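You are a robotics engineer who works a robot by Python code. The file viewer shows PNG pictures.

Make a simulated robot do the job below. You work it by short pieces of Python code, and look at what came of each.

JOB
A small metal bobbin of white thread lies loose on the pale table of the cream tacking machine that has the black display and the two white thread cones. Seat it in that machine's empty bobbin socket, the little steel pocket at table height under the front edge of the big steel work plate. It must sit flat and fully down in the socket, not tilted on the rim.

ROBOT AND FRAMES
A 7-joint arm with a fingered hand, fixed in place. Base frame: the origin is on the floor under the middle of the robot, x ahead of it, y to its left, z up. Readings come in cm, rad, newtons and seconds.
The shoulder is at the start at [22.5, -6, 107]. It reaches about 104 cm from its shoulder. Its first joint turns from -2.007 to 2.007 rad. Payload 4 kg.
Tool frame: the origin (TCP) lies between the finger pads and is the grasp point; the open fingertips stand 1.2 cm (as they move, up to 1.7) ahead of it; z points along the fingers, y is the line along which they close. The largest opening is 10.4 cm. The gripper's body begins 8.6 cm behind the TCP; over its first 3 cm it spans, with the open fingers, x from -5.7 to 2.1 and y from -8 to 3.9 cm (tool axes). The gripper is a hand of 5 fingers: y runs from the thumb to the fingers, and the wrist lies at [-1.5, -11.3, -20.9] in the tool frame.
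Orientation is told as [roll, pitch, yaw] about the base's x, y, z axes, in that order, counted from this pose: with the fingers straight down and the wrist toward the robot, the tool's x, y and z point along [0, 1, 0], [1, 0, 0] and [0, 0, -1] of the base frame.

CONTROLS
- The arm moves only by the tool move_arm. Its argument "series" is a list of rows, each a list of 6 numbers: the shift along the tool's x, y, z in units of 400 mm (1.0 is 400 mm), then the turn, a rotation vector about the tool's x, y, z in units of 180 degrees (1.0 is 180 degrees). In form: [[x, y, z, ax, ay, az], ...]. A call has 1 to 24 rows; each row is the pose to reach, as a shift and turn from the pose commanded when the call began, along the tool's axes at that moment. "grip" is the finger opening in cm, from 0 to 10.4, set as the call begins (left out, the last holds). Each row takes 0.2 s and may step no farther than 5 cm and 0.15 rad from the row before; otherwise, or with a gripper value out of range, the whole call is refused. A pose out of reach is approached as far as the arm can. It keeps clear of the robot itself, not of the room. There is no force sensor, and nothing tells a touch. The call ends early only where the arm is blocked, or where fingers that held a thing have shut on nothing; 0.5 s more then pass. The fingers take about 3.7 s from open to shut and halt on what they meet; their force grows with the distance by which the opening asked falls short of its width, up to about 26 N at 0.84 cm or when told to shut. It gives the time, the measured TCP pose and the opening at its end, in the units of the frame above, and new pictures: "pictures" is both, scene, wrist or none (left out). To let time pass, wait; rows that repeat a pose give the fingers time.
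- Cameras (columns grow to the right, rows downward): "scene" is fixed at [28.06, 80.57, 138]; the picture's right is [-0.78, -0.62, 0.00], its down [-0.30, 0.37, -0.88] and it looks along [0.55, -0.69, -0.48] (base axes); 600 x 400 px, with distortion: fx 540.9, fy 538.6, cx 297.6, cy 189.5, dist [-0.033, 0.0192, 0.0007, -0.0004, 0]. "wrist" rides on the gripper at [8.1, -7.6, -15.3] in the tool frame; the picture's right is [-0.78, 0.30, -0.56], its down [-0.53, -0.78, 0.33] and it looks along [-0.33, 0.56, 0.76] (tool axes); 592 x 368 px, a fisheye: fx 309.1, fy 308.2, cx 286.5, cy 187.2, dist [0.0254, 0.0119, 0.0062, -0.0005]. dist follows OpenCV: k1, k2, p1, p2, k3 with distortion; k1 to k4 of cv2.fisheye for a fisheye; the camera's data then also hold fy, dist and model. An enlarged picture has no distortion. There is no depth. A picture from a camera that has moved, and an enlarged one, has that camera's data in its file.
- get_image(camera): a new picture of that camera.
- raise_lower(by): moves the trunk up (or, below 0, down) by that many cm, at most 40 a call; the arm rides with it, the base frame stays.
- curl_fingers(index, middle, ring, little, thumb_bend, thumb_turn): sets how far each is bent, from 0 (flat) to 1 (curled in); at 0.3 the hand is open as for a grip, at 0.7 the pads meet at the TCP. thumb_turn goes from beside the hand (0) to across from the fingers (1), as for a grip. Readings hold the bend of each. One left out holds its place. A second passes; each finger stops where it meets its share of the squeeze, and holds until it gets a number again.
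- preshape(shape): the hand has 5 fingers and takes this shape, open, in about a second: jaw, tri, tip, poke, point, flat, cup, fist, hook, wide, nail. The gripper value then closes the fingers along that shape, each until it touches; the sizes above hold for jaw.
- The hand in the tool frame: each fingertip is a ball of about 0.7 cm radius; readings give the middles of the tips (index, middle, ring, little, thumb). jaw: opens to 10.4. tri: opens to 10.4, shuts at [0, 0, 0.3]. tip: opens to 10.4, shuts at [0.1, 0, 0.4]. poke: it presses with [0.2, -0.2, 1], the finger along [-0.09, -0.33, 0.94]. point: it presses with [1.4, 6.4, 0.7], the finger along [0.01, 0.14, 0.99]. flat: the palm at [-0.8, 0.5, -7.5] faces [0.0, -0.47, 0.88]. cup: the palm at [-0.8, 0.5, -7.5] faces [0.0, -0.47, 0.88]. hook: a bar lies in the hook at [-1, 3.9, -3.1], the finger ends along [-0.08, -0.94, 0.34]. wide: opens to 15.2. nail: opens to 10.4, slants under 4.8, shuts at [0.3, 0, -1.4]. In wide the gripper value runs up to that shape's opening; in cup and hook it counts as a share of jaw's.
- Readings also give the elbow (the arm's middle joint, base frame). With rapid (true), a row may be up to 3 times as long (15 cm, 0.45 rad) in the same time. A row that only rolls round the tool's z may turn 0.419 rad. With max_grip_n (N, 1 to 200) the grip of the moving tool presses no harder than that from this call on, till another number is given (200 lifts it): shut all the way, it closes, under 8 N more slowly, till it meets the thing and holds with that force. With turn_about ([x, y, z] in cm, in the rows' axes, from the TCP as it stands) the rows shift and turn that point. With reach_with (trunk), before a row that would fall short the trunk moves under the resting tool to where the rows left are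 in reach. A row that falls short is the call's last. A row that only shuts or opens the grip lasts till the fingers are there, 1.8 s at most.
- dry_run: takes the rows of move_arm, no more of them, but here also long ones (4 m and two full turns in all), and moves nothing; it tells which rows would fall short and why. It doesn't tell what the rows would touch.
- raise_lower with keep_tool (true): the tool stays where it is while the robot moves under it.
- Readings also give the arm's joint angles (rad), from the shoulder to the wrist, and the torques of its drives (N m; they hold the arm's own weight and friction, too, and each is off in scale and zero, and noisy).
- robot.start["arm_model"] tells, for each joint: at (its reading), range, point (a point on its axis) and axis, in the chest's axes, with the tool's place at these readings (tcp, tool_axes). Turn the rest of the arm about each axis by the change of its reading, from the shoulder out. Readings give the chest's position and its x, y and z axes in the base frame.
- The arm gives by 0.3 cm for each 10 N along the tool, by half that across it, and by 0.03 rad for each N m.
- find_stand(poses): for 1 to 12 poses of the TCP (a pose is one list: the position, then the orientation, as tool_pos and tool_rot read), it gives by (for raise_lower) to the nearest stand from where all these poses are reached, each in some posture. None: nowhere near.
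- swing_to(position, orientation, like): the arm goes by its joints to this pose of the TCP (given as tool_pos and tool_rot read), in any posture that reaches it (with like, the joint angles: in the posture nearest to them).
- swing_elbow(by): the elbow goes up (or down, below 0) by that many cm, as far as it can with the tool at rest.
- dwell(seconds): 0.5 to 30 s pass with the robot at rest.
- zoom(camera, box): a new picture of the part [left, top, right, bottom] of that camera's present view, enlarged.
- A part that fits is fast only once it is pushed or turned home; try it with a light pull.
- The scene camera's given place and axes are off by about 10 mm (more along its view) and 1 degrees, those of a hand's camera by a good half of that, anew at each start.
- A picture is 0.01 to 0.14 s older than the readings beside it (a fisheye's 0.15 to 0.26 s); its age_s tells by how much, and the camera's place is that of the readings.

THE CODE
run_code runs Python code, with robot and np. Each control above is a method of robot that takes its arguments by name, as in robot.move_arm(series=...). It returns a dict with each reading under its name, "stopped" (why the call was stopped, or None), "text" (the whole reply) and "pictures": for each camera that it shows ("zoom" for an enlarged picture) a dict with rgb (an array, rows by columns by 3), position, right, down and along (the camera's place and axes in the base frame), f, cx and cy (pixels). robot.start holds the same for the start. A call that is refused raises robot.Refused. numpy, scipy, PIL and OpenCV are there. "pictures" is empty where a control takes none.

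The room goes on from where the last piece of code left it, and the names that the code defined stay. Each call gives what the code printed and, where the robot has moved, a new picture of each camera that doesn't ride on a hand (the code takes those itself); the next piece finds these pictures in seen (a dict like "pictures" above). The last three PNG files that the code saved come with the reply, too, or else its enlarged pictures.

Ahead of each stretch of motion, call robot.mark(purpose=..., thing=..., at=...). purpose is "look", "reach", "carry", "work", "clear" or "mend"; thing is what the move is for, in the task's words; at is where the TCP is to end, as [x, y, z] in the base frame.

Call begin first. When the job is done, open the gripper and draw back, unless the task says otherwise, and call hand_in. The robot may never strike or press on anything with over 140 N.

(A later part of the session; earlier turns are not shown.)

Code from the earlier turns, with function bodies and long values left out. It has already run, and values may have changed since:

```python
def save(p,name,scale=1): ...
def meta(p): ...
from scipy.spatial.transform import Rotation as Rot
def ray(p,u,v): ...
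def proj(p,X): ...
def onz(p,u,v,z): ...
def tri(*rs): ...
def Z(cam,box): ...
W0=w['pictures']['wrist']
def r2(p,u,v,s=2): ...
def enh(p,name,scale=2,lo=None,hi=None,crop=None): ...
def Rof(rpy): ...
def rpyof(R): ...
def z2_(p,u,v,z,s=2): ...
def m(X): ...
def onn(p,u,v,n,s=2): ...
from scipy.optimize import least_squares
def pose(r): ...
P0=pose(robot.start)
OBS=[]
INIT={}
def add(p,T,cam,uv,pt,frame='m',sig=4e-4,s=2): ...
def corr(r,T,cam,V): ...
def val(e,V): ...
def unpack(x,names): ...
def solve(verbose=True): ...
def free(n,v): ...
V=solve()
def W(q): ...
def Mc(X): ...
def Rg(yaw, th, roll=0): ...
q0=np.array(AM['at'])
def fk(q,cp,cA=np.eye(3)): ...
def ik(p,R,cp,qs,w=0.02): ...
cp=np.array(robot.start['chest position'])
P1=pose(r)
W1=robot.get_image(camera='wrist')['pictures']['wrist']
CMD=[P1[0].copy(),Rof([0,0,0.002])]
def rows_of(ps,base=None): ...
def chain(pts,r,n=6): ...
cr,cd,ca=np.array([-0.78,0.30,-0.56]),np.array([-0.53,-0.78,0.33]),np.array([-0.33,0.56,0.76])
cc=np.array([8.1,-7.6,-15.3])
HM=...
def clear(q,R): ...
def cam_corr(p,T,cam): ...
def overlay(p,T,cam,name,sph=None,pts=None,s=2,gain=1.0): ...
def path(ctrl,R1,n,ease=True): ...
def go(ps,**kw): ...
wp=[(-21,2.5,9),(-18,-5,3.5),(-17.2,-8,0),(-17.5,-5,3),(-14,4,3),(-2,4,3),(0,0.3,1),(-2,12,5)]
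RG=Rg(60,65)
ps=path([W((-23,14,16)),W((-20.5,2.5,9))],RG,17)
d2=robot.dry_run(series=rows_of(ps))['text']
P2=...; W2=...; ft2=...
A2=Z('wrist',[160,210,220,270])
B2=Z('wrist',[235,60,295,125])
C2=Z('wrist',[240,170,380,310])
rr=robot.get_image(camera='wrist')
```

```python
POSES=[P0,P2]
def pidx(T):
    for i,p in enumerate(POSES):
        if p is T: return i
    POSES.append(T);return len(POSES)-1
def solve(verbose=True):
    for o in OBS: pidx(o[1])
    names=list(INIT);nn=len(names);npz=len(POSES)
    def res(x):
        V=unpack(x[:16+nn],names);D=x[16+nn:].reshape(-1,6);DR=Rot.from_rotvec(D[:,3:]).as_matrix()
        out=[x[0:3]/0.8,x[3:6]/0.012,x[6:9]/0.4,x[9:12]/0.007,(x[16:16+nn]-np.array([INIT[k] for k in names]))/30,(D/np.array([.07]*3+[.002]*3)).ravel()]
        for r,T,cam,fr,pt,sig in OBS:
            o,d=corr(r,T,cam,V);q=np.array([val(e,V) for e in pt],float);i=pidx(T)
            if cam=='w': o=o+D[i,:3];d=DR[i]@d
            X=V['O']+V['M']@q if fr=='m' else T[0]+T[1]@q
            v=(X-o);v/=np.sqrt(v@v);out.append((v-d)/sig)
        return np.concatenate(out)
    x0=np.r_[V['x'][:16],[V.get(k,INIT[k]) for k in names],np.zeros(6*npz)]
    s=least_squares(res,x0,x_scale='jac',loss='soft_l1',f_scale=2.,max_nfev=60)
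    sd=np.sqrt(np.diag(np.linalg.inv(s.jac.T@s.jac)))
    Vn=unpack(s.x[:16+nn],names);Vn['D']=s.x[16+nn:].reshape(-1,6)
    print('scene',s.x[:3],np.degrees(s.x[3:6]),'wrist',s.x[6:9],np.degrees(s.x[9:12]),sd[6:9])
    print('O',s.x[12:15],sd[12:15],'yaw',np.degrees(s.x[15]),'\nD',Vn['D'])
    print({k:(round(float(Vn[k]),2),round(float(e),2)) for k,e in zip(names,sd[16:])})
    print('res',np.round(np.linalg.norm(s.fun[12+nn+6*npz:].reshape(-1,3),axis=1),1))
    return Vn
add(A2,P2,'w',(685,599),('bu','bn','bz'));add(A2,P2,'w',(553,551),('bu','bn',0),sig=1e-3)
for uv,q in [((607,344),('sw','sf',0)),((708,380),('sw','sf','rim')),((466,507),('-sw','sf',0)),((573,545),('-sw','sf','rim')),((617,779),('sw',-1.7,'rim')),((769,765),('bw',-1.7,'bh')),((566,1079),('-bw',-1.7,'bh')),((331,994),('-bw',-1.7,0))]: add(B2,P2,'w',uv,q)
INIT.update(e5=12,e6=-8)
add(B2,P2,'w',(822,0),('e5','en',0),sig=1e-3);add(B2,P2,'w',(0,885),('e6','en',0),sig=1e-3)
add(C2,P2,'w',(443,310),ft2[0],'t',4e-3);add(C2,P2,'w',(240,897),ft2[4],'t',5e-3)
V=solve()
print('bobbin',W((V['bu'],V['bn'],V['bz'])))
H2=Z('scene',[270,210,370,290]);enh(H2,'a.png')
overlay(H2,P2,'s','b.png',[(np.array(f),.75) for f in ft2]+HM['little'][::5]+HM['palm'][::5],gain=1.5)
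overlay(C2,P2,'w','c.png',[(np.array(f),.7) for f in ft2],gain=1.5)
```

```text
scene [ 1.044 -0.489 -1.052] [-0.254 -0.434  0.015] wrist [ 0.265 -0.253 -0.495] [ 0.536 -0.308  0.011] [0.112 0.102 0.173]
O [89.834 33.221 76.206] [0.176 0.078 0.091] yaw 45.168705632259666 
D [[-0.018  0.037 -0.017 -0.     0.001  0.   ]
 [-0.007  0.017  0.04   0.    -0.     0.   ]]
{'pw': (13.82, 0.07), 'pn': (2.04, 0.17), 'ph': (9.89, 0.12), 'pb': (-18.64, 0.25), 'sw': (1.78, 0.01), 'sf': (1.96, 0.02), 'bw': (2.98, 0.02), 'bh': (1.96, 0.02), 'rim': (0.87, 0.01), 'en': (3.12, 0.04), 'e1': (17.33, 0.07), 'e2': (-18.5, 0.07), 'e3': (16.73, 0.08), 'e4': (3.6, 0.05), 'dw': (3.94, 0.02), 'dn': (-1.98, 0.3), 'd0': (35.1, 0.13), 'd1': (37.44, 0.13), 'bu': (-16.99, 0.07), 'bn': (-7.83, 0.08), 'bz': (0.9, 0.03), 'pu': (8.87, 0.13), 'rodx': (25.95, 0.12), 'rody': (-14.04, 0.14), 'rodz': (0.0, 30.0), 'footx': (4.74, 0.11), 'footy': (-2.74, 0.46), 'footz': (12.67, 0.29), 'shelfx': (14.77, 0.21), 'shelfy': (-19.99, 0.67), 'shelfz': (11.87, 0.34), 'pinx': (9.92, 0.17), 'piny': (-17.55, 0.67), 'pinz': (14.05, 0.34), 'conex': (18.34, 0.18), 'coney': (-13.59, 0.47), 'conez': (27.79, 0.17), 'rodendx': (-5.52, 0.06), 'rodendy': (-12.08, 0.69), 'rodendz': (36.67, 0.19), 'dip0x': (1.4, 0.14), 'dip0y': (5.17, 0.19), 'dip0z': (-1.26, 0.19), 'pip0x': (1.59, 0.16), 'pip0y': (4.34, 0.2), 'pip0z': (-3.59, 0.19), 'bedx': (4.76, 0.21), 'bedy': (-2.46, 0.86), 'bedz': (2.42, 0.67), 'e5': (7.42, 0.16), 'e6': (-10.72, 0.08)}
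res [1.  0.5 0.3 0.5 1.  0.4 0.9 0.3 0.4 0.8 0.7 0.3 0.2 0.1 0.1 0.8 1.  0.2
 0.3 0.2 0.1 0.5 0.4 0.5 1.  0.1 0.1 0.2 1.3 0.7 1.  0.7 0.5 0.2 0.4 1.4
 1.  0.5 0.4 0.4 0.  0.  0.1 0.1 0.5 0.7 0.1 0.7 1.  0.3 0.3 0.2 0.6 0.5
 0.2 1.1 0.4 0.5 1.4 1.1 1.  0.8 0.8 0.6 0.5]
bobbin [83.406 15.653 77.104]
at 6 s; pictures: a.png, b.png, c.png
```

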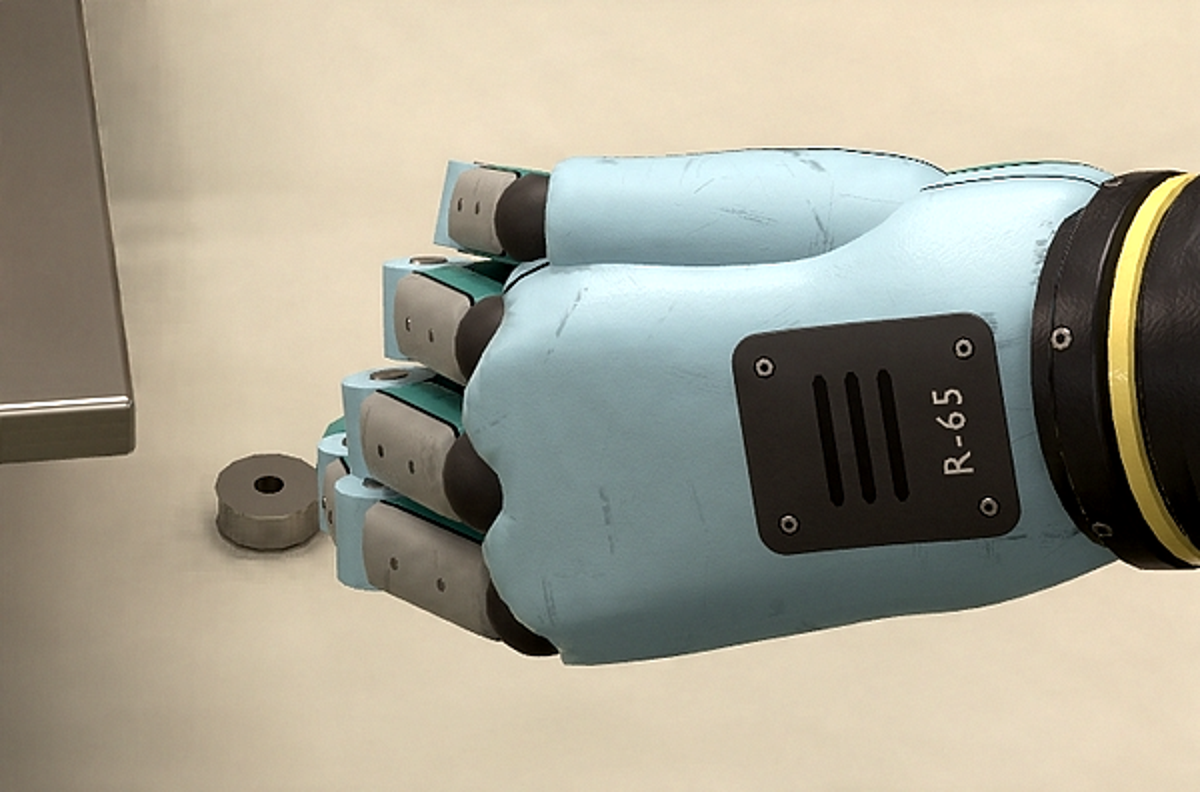

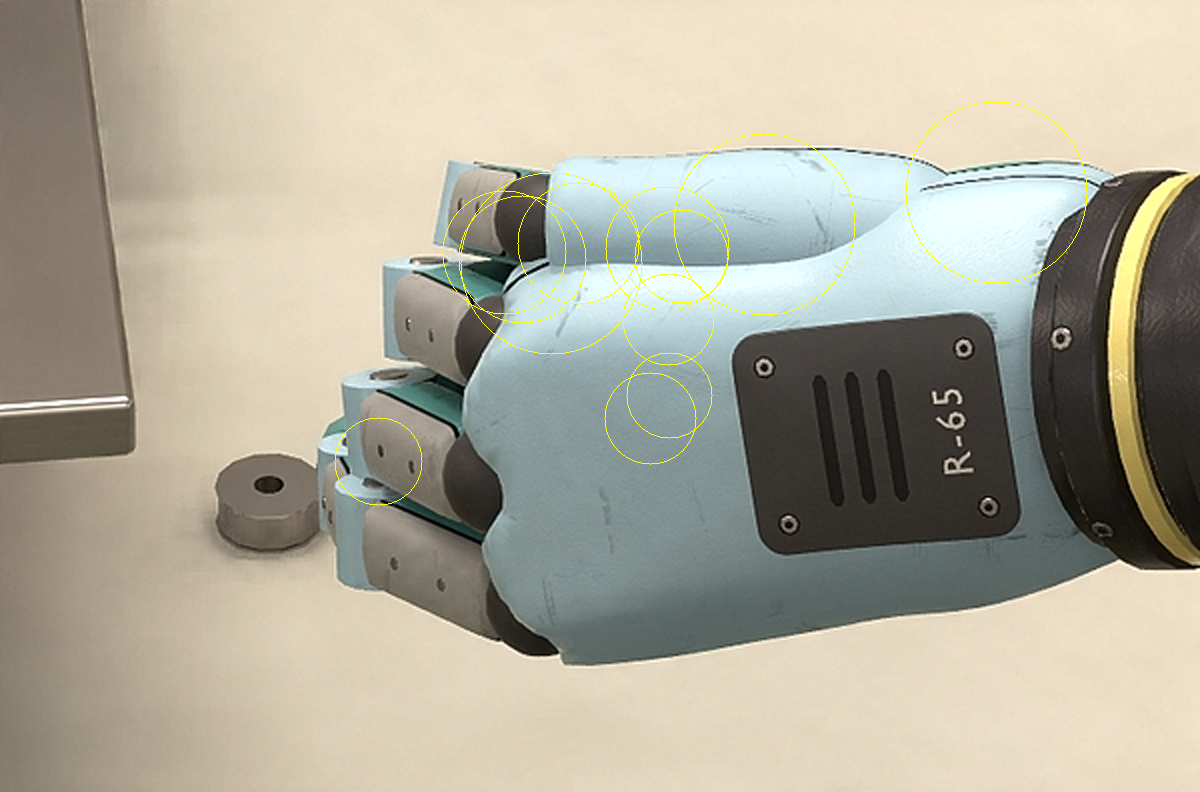

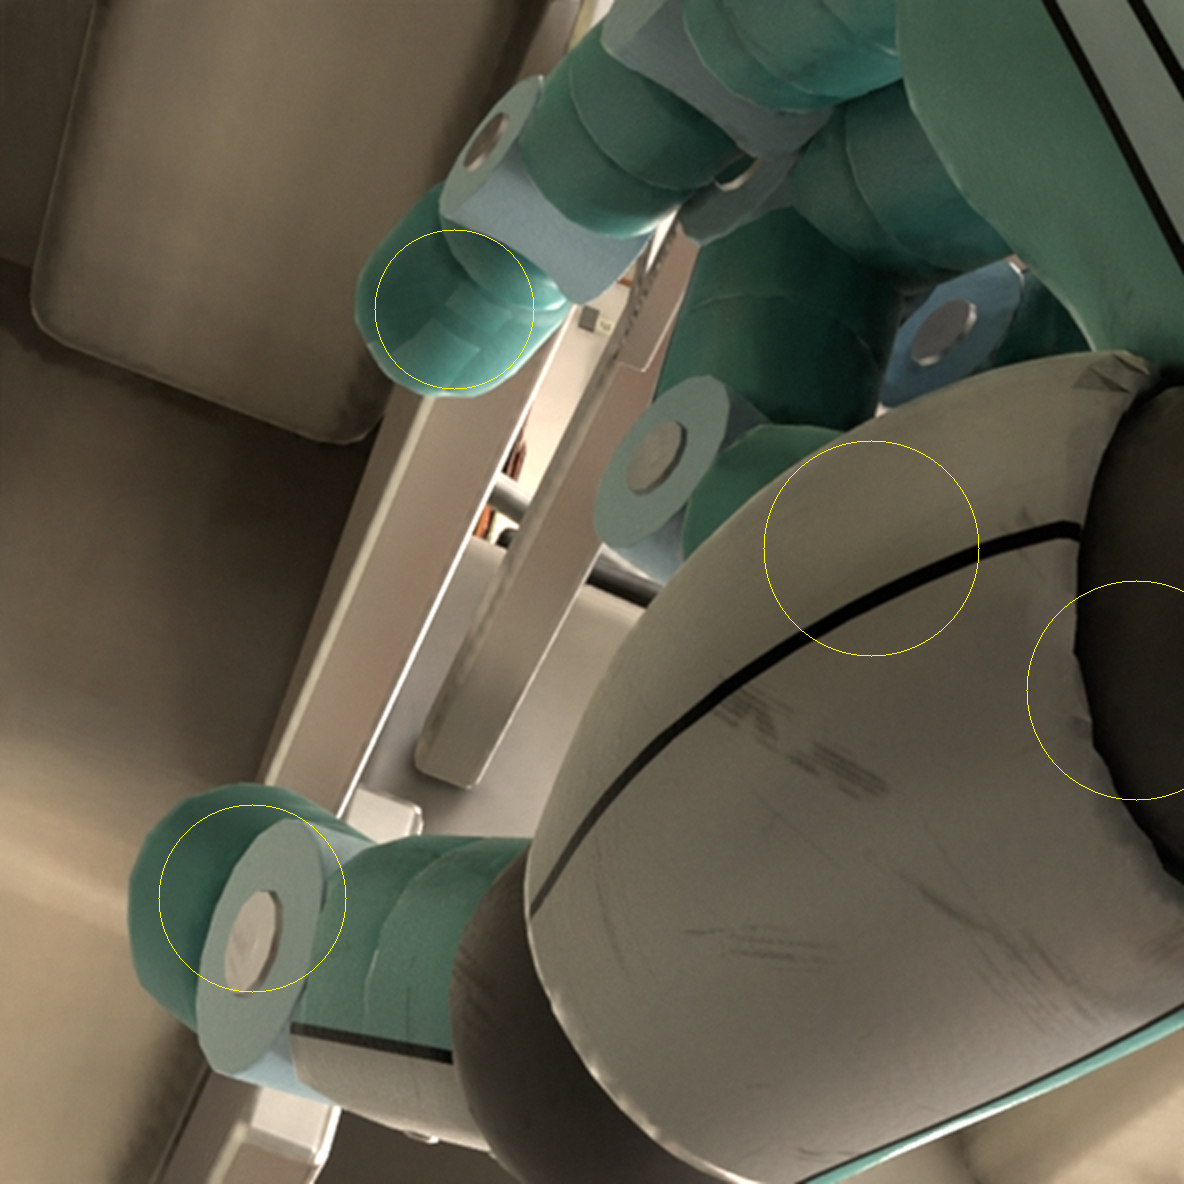

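```python
HM['little']=chain([(-3.57,-.82,-6.2),(-4.0,0,-4.9),(-4.8,2.2,-5.7),(-5.0,1.8,-8.9)],0.85)
HM['palm']=chain([(-4.8,1.5,-9.1),(-4.7,-1,-9.8),(-4.2,-5,-12)],1.1)
HM['cam']=[(cc+i*1.3*cr+j*1.3*cd+k*ca,0.2) for i in np.linspace(-1,1,3) for j in np.linspace(-1,1,3) for k in (0.5,-2.5)]
BOX={'plate':((-13.85,-19,8.87),(13.85,2.04,9.9)),'table':((-55,-60,-4),(60,3.13,0)),'bed':((-5,-30,2.5),(5,-1.8,9))}
CMD[0]=CMD[0]+0.7*(P2[0]-CMD[0])
RG=Rg(60,66,-2)
PM=np.array([-0.02,0.03,0.38])   # middle of the pinch in the tool frame
def tcp_for(q,R): return W(q)-R@PM
qg=np.array([V['bu'],V['bn'],0.92])
pg=tcp_for(qg,RG);print(Mc(pg),clear(Mc(pg),RG))
ppre=tcp_for(qg+[-0.1,0.4,1.1],RG)
ps=path([tcp_for(qg+[-1.2,4,3],RG),ppre],RG,8)
for p,R in ps: print(Mc(p),clear(Mc(p),R))
print('place',clear(Mc(tcp_for((0,.1,1.75),RG)),RG))
d2=robot.dry_run(series=rows_of(ps+[(pg-[0,0,.5],RG)]))['text'];print(d2)
if 'every row' in d2:
    robot.mark(purpose='reach',thing='bobbin',at=[float(v) for v in ppre])
    r=go(ps);P3=pose(r);ft3=r['fingertips']
    C3=Z('wrist',[220,180,350,310]);enh(C3,'a.png')
    overlay(C3,P3,'w','b.png',[(np.array(ft3[0]),.78),(np.array(ft3[4]),.91)],[W((V['bu']+1.04*np.cos(t),V['bn']+1.04*np.sin(t),h)) for t in np.linspace(0,6.28,24) for h in (0,.9)],gain=1.5)
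    H3=Z('scene',[240,200,360,290]);enh(H3,'c.png')
```

```text
[-17.106  -7.49    1.057] {'little-plate': 1.3, 'ring-plate': 1.9, 'middle-table': 2.2, 'palm-plate': 2.1, 'cam-table': 2.3}
[-20.312   1.424   8.101] {}
[-19.91    0.422   7.296] {}
[-19.39   -0.901   6.267] {'middle-plate': 2.4}
[-18.818  -2.403   5.149] {'ring-plate': 2.1, 'middle-plate': 2.0}
[-18.257  -3.939   4.074] {'little-plate': 2.2, 'ring-plate': 1.6, 'middle-plate': 2.1}
[-17.766  -5.353   3.158] {'little-plate': 1.6, 'ring-plate': 1.4, 'middle-plate': 2.1}
[-17.4    -6.468   2.497] {'little-plate': 1.2, 'ring-plate': 1.3, 'middle-plate': 2.3, 'palm-plate': 2.4}
[-17.206  -7.09    2.157] {'little-plate': 1.0, 'ring-plate': 1.3, 'middle-plate': 2.4, 'palm-plate': 2.2}
place {'little-plate': 0.9, 'ring-plate': 2.1}
every row is in reach
fingertips at the last pose, as now bent (base frame): [[84.7, 17.7, 76.6], [79.5, 17.4, 79.6], [79.3, 17.2, 81.4], [79.1, 17.3, 82.7], [81.9, 13.2, 76.8]]
time: 7.6
tool_pos: [82.74, 15.9, 78.38]
tool_rot: [-1.155, 0.034, 1.047]
finger_gap: 3.66
shape: tip
bend: [0.55, 0.93, 0.95, 0.96, 0.56, 1.0]
fingertips: [[-0.02, 2.64, 0.39], [-0.81, -0.43, -4.72], [-2.48, -0.72, -5.51], [-3.57, -0.82, -6.24], [-0.02, -2.71, 0.34]]
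joint angles: [-0.92, 1.101, -0.468, 2.072, -2.779, 1.025, 2.21]
joint torques: [0.56, -27.66, -5.41, -1.47, 0.7, 1.15, 0.43]
elbow: [47.9, 24.39, 123.38]
joints allow a turn about the tool's z of: [1.745, -3.665]
trunk travel left (down, up): [-60.5, 30.5]
chest position: [22.59, -0.02, 106.94]
chest axes: [[1.0, 0.0, -0.001], [0.0, 1.0, -0.0005], [0.001, 0.0005, 1.0]]
stopped None err [ 0.008 -0.12   0.017] [-0.001 -0.003 -0.   ] mach [-17.285  -7.181   2.174]
at 8 s; pictures: scene, a.png, b.png, c.png
```

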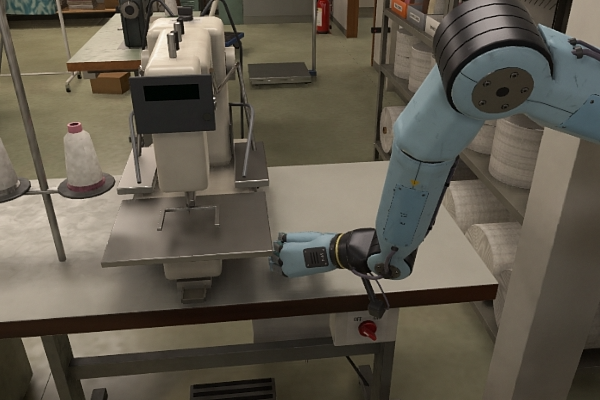

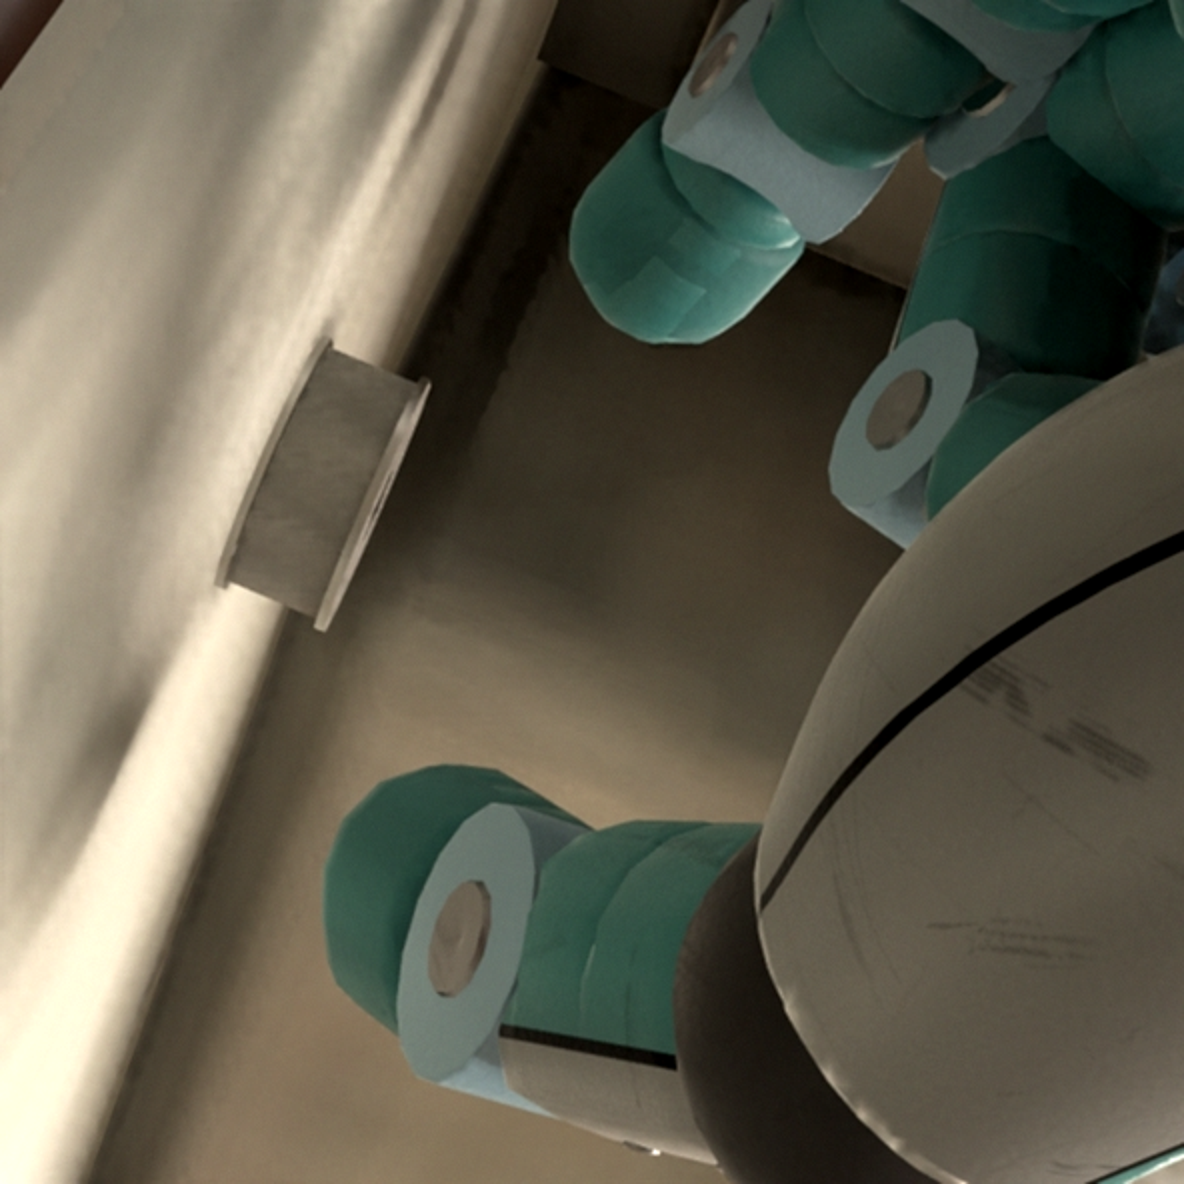

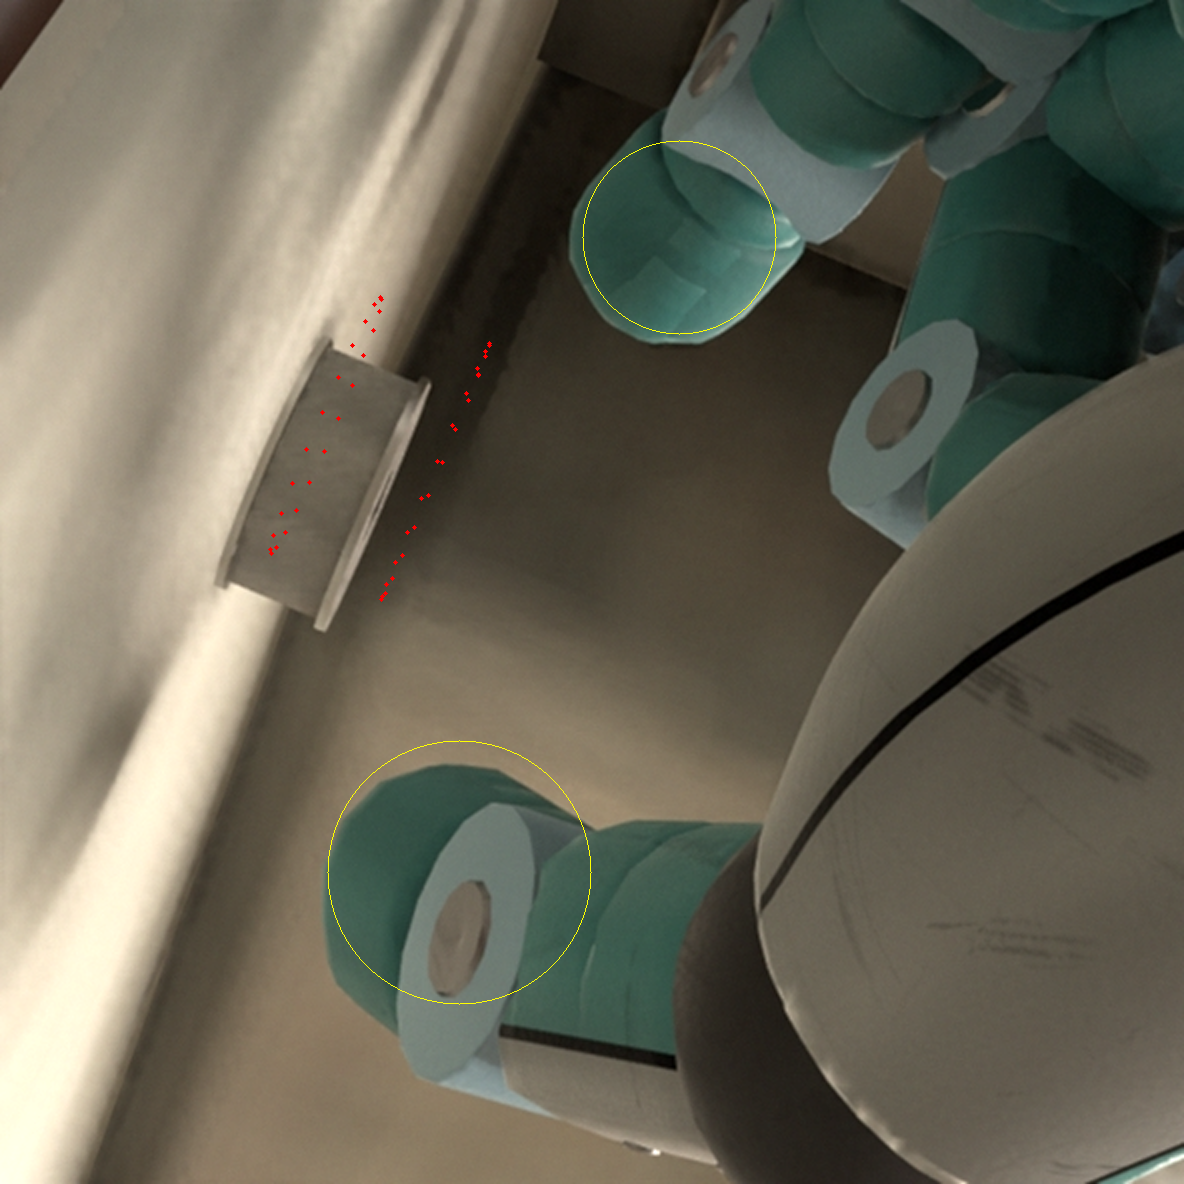

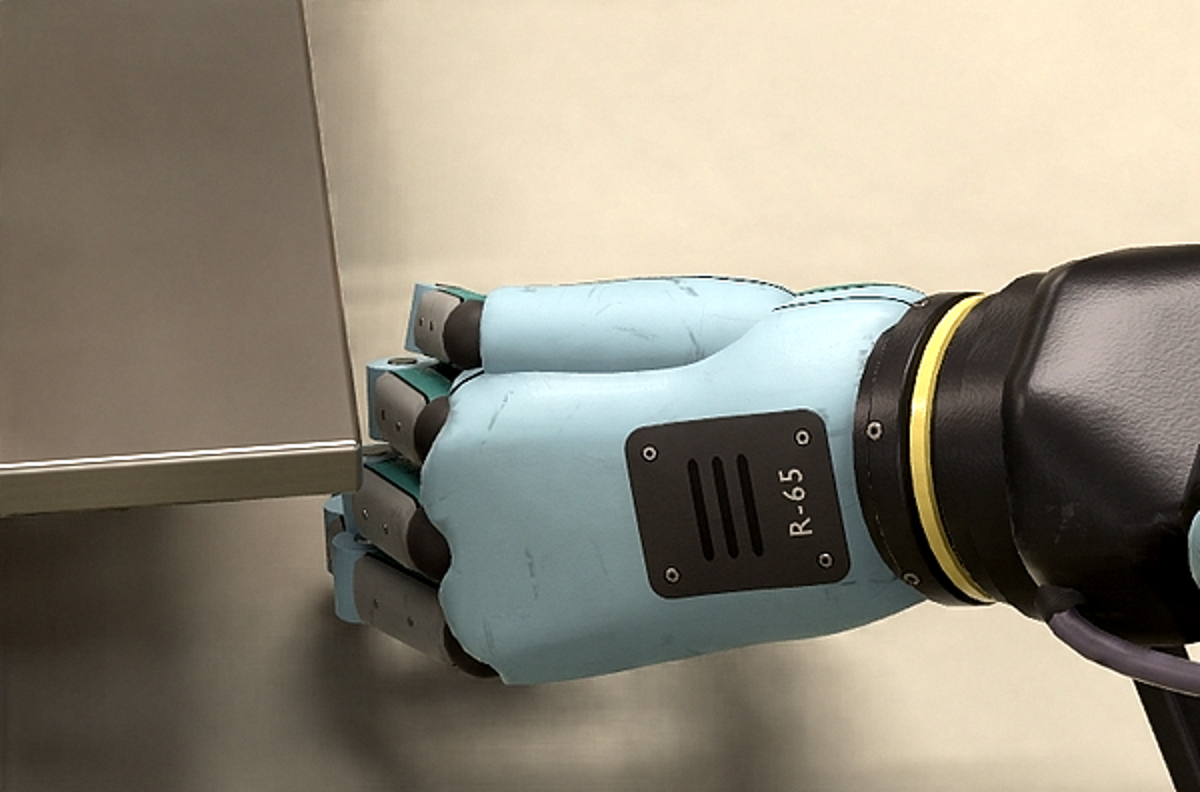

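```python
for T,p in ((P0,W0),(P1,W1),(P2,W2),(P3,C3)):
    print(T[1].T@(p['position']-T[0]),T[1].T@p['right'],T[1].T@p['down'],T[1].T@p['along'])
for q,c_,T in (([-1.349,0.503,-0.103,1.475,-0.66,1.054,1.566],[22.64,.04,106.96],P0),([-1.098,0.899,-0.44,2.281,-2.625,1.026,2.149],[22.66,.03,106.95],P2),([-0.92,1.101,-0.468,2.072,-2.779,1.025,2.21],[22.59,-.02,106.94],P3)):
    p,R,_=fk(np.array(q),np.array(c_));print(p-T[0],Rot.from_matrix(R@T[1].T).as_rotvec())
W3=robot.get_image(camera='wrist')['pictures']['wrist'];save(W3,'a.png',2)
A3=Z('wrist',[232,208,282,258]);enh(A3,'b.png')
print(proj(cam_corr(W3,P3,'w'),[W((0,0,.5)),W((-13.8,2,9.4)),W((13.8,2,9.4))]))
```

```text
[  7.975  -7.524 -15.44 ] [-0.776  0.295 -0.557] [-0.533 -0.779  0.331] [-0.336  0.554  0.762]
[  7.954  -7.555 -15.431] [-0.777  0.294 -0.557] [-0.533 -0.778  0.332] [-0.335  0.555  0.761]
[  7.997  -7.614 -15.271] [-0.777  0.296 -0.556] [-0.534 -0.777  0.334] [-0.333  0.556  0.762]
[  8.013  -7.758 -15.339] [-0.776  0.297 -0.557] [-0.536 -0.776  0.333] [-0.333  0.556  0.761]
[-0.041 -0.222  0.162] [-0.001 -0.001 -0.002]
[ 0.003 -0.119  0.138] [0.001 0.001 0.   ]
[-0.1   -0.043  0.134] [ 0.002 -0.002  0.001]
[[340.318  52.607]
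 [465.125 145.728]
 [418.579  43.767]]
at 8 s; pictures: a.png, b.png
```

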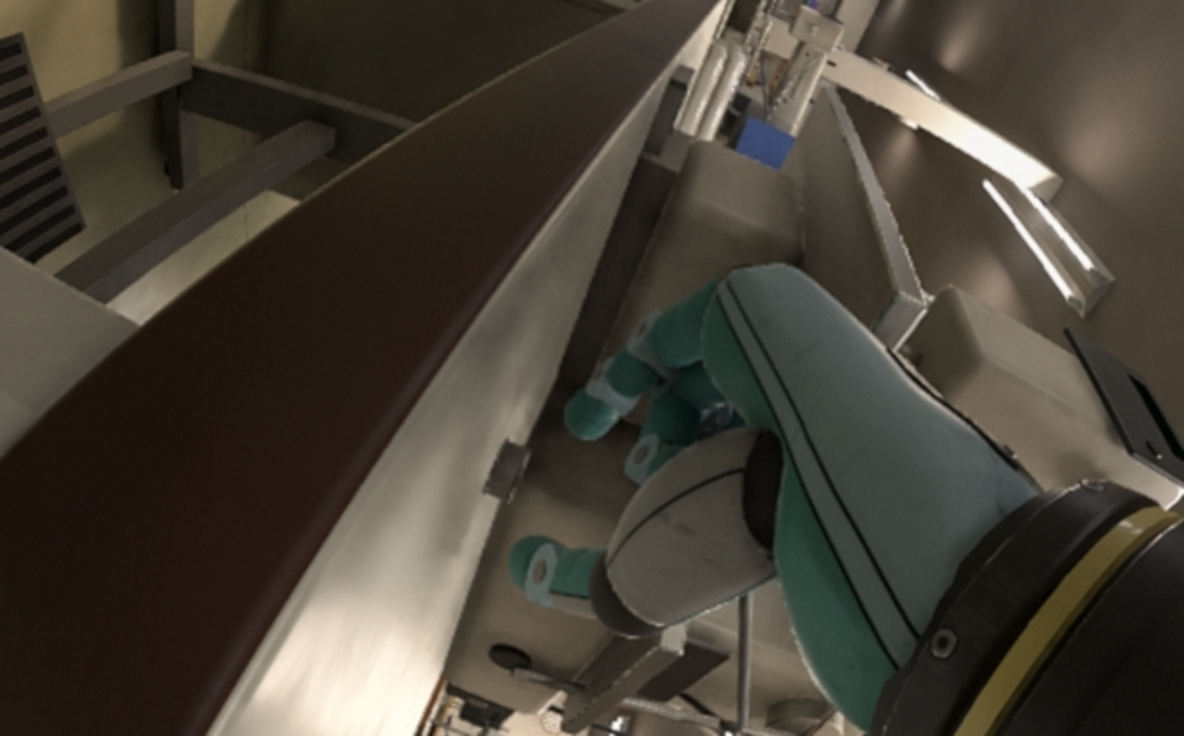

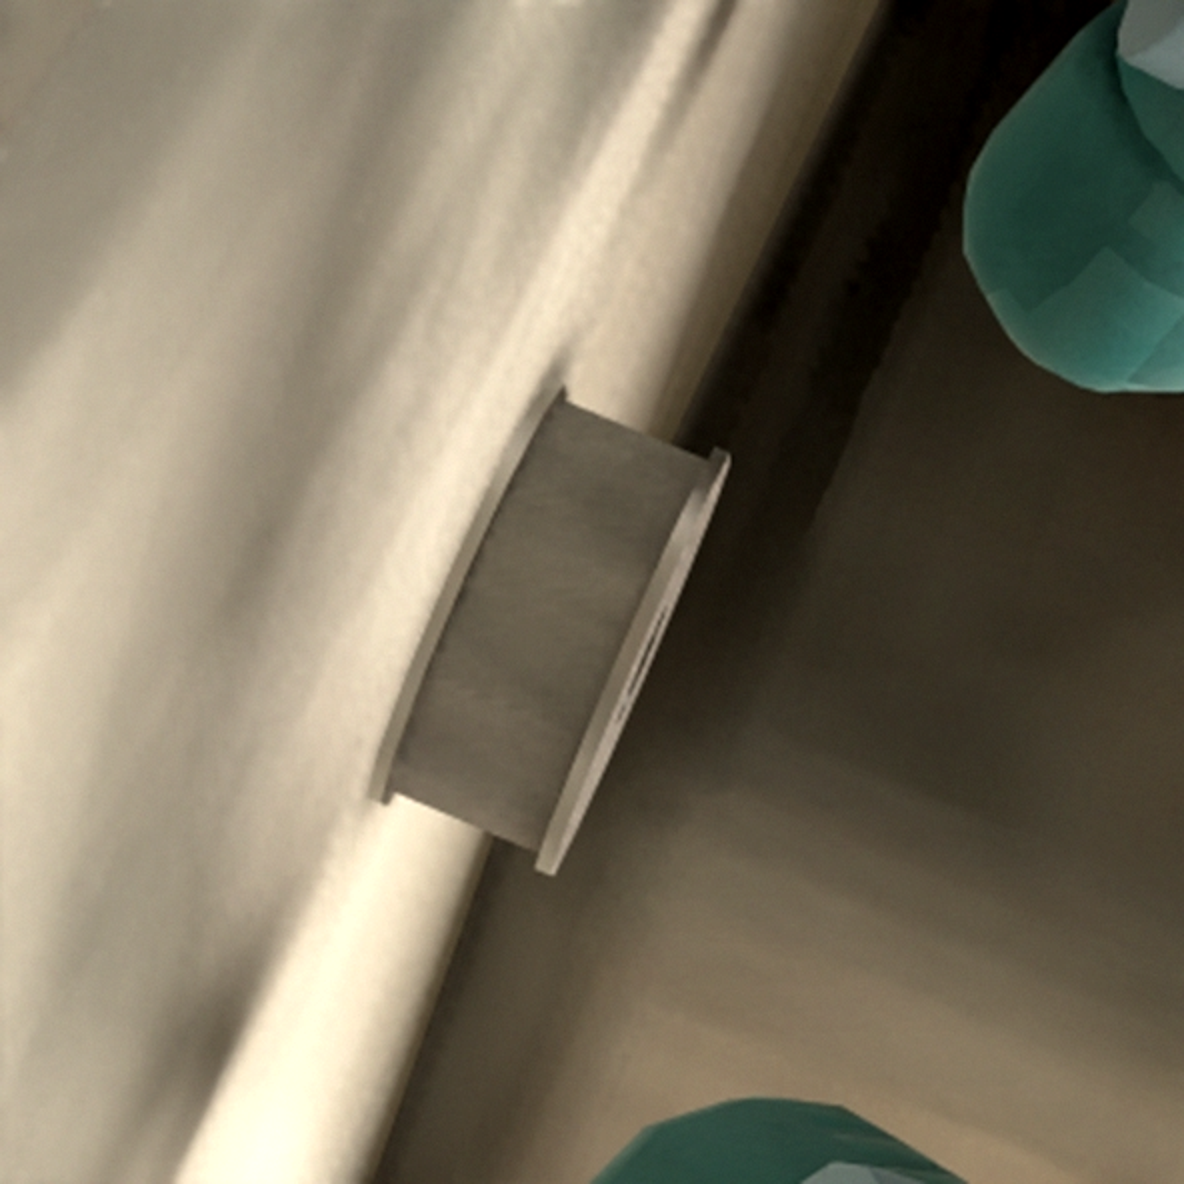

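```python
B3=Z('wrist',[310,25,375,95]);enh(B3,'a.png')
D3=Z('wrist',[395,30,500,175]);enh(D3,'b.png')
H3b=Z('scene',[295,235,340,272]);enh(H3b,'c.png')
```

```text
at 8 s; pictures: a.png, b.png, c.png
```

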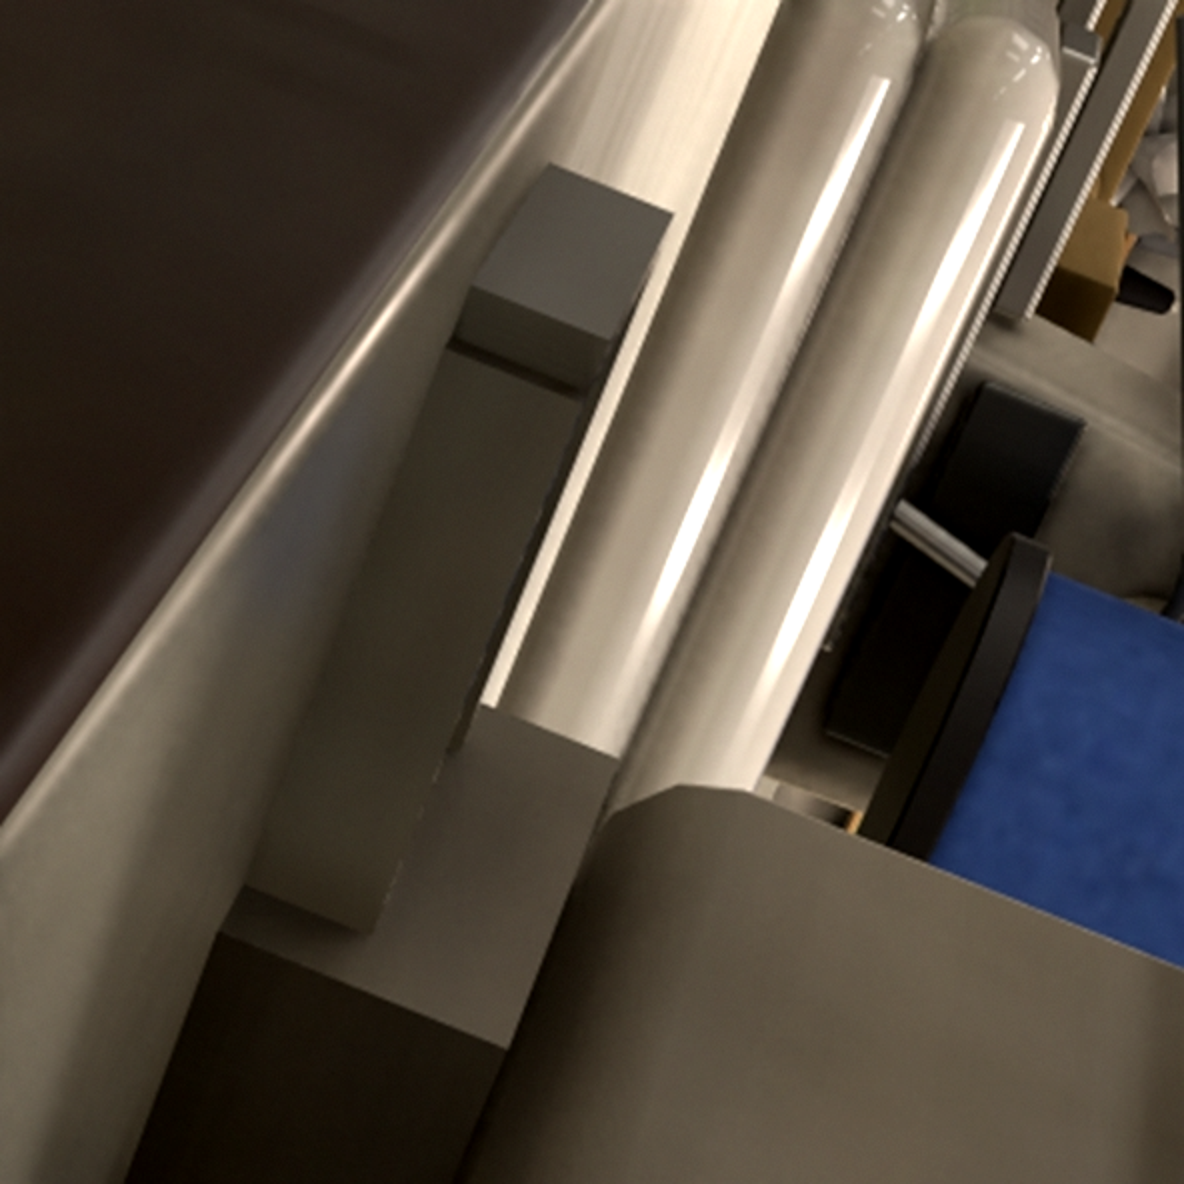

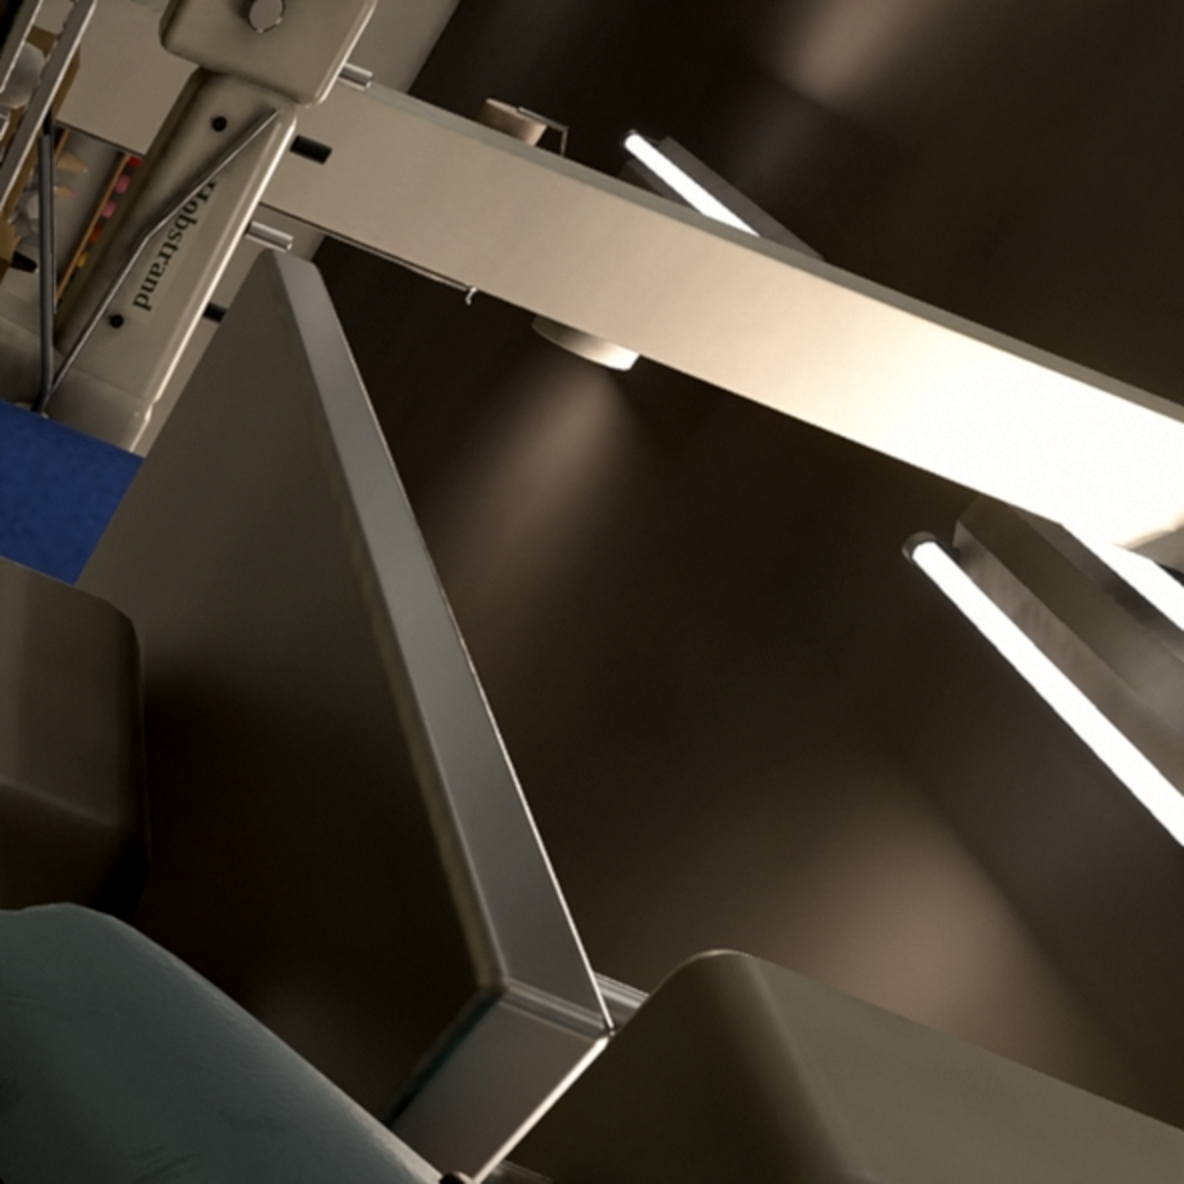

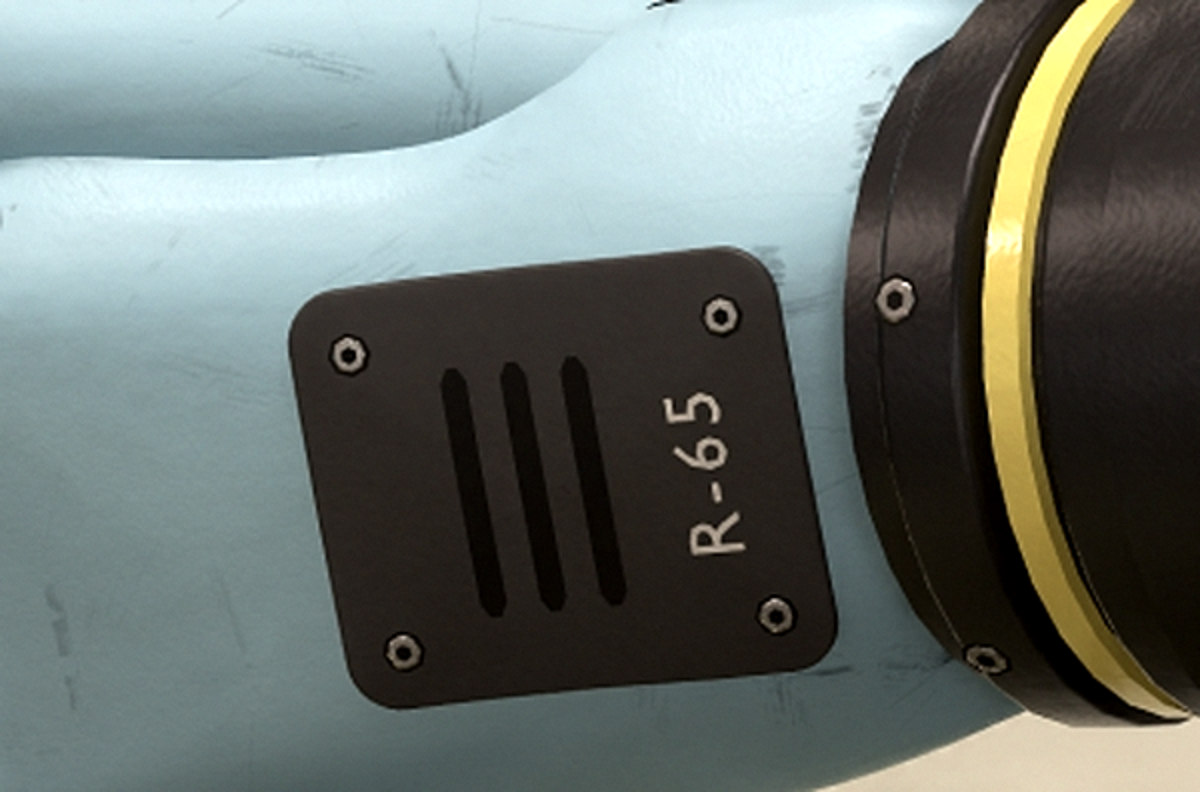

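```python
def cm(p):
    M=np.stack([p['right'],p['down'],p['along']],1);u,_,vt=np.linalg.svd(M);return u@vt
CAMP={id(P0):W0,id(P2):W2,id(P3):W3}
cc0=np.array([8.06,-7.61,-15.32]);Rc0=Rot.from_matrix([T[1].T@cm(CAMP[id(T)]) for T in (P0,P2,P3)]).mean().as_matrix()
def solve(show=None):
    for o in OBS: pidx(o[1])
    names=list(INIT);nn=len(names);npz=len(POSES);ini=np.array([INIT[k] for k in names])
    I=np.array([pidx(o[1]) for o in OBS]);isw=np.array([o[2]=='w' for o in OBS])[:,None];ism=np.array([o[3]=='m' for o in OBS])[:,None]
    O_=np.array([o[0][0] for o in OBS]);sg=np.array([o[5] for o in OBS])[:,None]
    Dd=np.array([Rc0@cm(CAMP[id(o[1])]).T@o[0][1] if o[2]=='w' else o[0][1] for o in OBS])
    TP=np.array([T[0] for T in POSES]);TR=np.array([T[1] for T in POSES])
    CP=np.array([CAMP[id(T)]['position'] for T in POSES])
    def res(x):
        V=unpack(x[:16+nn],names);D=x[16+nn:].reshape(-1,6)
        R=Rot.from_rotvec(D[:,3:]).as_matrix()@TR;P=TP+D[:,:3]
        q=np.array([o[4](V) if callable(o[4]) else [val(e,V) for e in o[4]] for o in OBS],float)
        X=np.where(ism,V['O']+q@V['M'].T,P[I]+np.einsum('nij,nj->ni',R[I],q))
        o=np.where(isw,P[I]+R[I]@(cc0+V['wp']),O_+V['sp'])
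        d=np.where(isw,np.einsum('nij,nj->ni',R[I],Dd@V['wR'].T),Dd@V['sR'].T)
        v=X-o;v/=np.linalg.norm(v,axis=1)[:,None]
        return np.concatenate([x[0:3]/0.8,x[3:6]/0.012,x[6:9]/0.4,x[9:12]/0.007,(x[16:16+nn]-ini)/30,(D/np.array([.15]*3+[.003]*3)).ravel(),((P+R@cc0-CP)/.15).ravel(),((v-d)/sg).ravel()])
    x0=np.r_[V['x'][:16],[V.get(k,INIT[k]) for k in names],np.zeros(6*npz)]
    s=least_squares(res,x0,x_scale='jac',loss='soft_l1',f_scale=2.,max_nfev=100)
    sd=np.sqrt(np.diag(np.linalg.inv(s.jac.T@s.jac)))
    Vn=unpack(s.x[:16+nn],names);D=Vn['D']=s.x[16+nn:].reshape(-1,6)
    Vn['T']=[(TP[i]+D[i,:3],Rot.from_rotvec(D[i,3:]).as_matrix()@TR[i]) for i in range(npz)]
    print('scene',s.x[:3],np.degrees(s.x[3:6]),'wrist',s.x[6:9],np.degrees(s.x[9:12]),sd[6:9])
    print('O',s.x[12:15],sd[12:15],'yaw',np.degrees(s.x[15]),'\nD',D)
    print({k:(round(float(Vn[k]),2),round(float(e),2)) for k,e in zip(names,sd[16:]) if len(k)<=3})
    print('res',np.round(np.linalg.norm(s.fun[-3*len(OBS):].reshape(-1,3),axis=1),1))
    return Vn
def cam_corr(p,T,cam):
    q=dict(p)
    if cam=='s': M=V['sR'];q['position']=p['position']+V['sp']
    else: M=T[1]@V['wR']@Rc0@cm(p).T;q['position']=T[0]+T[1]@(cc0+V['wp'])
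    for k in ('right','down','along'): q[k]=M@p[k]
    return q
for uv,q in [((550,164),('sw','sf',0)),((673,214),('sw','sf','rim')),((470,286),('-sw','sf',0)),((612,342),('-sw','sf','rim')),((619,759),('bw',-1.7,'bh')),((506,1049),('-bw',-1.7,'bh')),((218,932),('-bw',-1.7,0))]: add(B3,P3,'w',uv,q)
for uv,q in [((268,248),('pw','pn','pu')),((317,264),('pw','pn','ph')),((492,990),('-pw','pn','pu')),((614,1034),('-pw','pn','ph'))]: add(D3,P3,'w',uv,q,sig=2e-3)
add(A3,P3,'w',(642,666),('bu','bn','bz'));add(A3,P3,'w',(463,591),('bu','bn',0),sig=1e-3)
INIT['br']=1.0
def tang(T,sgn,h,key='br'):
    c_=Mc(CAMP[id(T)]['position']);dv=np.array([V['bu'],V['bn']])-c_[:2];dv/=np.linalg.norm(dv);l=np.array([-dv[1],dv[0]])*sgn
    return lambda V:(V['bu']+l[0]*V[key],V['bn']+l[1]*V[key],V['bz']*h)
add(A3,P3,'w',(637,429),tang(P3,1,.5),sig=6e-4);add(A3,P3,'w',(466,821),tang(P3,-1,.5),sig=6e-4)
add(A2,P2,'w',(680,433),tang(P2,1,.5),sig=8e-4);add(A2,P2,'w',(555,714),tang(P2,-1,.5),sig=8e-4)
for k,u2,u3 in [('scra',(764,367),(348,355)),('scrb',(964,348),(721,316)),('scrc',(789,524),(403,652)),('scrd',(989,507),(775,616)),('scre',(1061,339),(895,299))]:
    q=free(k,(-2,-2,-13));add(H2,P2,'s',u2,q,'t',2e-4);add(H3b,P3,'s',u3,q,'t',2e-4)
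V=solve()
T3=V['T'][pidx(P3)]
Bw=W((V['bu'],V['bn'],V['bz']));print('bobbin',Bw,'in tool',T3[1].T@(Bw-T3[0]),'tips',[Mc(T3[0]+T3[1]@np.array(ft3[i])) for i in (0,4)])
def ring(u,n,hs,r=1.04): return [W((u+r*np.cos(t),n+r*np.sin(t),h)) for t in np.linspace(0,6.28,24) for h in hs]
overlay(C3,T3,'w','b.png',[(np.array(ft3[0]),.78),(np.array(ft3[4]),.91)],ring(V['bu'],V['bn'],(0,.9)),gain=1.5)
```

```text
scene [ 0.876 -0.462 -0.863] [-0.26  -0.429  0.167] wrist [ 0.222 -0.247 -0.6  ] [ 0.628 -0.312  0.004] [0.1   0.094 0.166]
O [90.179 33.098 76.01 ] [0.158 0.1   0.101] yaw 45.315142284658506 
D [[ 0.016 -0.048  0.117 -0.002  0.001  0.   ]
 [ 0.091 -0.158 -0.102 -0.     0.001 -0.001]
 [-0.09   0.076  0.089  0.     0.001  0.   ]]
{'pw': (13.92, 0.05), 'pn': (2.05, 0.04), 'ph': (9.94, 0.05), 'pb': (-18.78, 0.1), 'sw': (1.79, 0.01), 'sf': (2.01, 0.02), 'bw': (2.99, 0.02), 'bh': (1.99, 0.01), 'rim': (0.89, 0.01), 'en': (3.15, 0.03), 'e1': (17.43, 0.07), 'e2': (-18.62, 0.07), 'e3': (16.83, 0.07), 'e4': (3.62, 0.05), 'dw': (3.96, 0.02), 'dn': (-1.95, 0.24), 'd0': (35.33, 0.13), 'd1': (37.68, 0.13), 'bu': (-17.11, 0.06), 'bn': (-7.89, 0.06), 'bz': (0.91, 0.01), 'pu': (8.9, 0.05), 'e5': (7.42, 0.15), 'e6': (-10.7, 0.08), 'br': (0.97, 0.01)}
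res [1.1 0.4 0.3 0.4 0.8 0.4 0.7 0.3 0.4 0.8 0.7 0.2 0.2 0.1 0.1 0.5 0.9 0.3
 0.1 0.1 0.4 0.7 0.5 0.5 1.2 0.2 0.1 0.2 1.3 0.7 1.  0.7 0.6 0.3 0.4 1.4
 1.  0.6 0.4 0.4 0.1 0.1 0.1 0.2 0.3 0.9 0.3 0.5 0.8 0.3 0.3 0.5 0.7 0.8
 0.3 1.3 0.8 0.3 1.6 1.4 0.9 0.6 1.4 0.3 0.2 0.1 0.8 0.8 1.6 0.4 0.1 0.6
 0.1 1.  0.7 0.6 0.9 0.8 0.9 1.2 1.  0.3 0.2 0.2 0.2 0.2 0.1 0.1 0.1 0.2
 0.3 0.3]
bobbin [83.756 15.379 76.918] in tool [0.908 0.088 1.776] tips [array([-14.828,  -6.372,   2.23 ]), array([-20.011,  -7.684,   2.432])]
at 8 s; pictures: b.png
```

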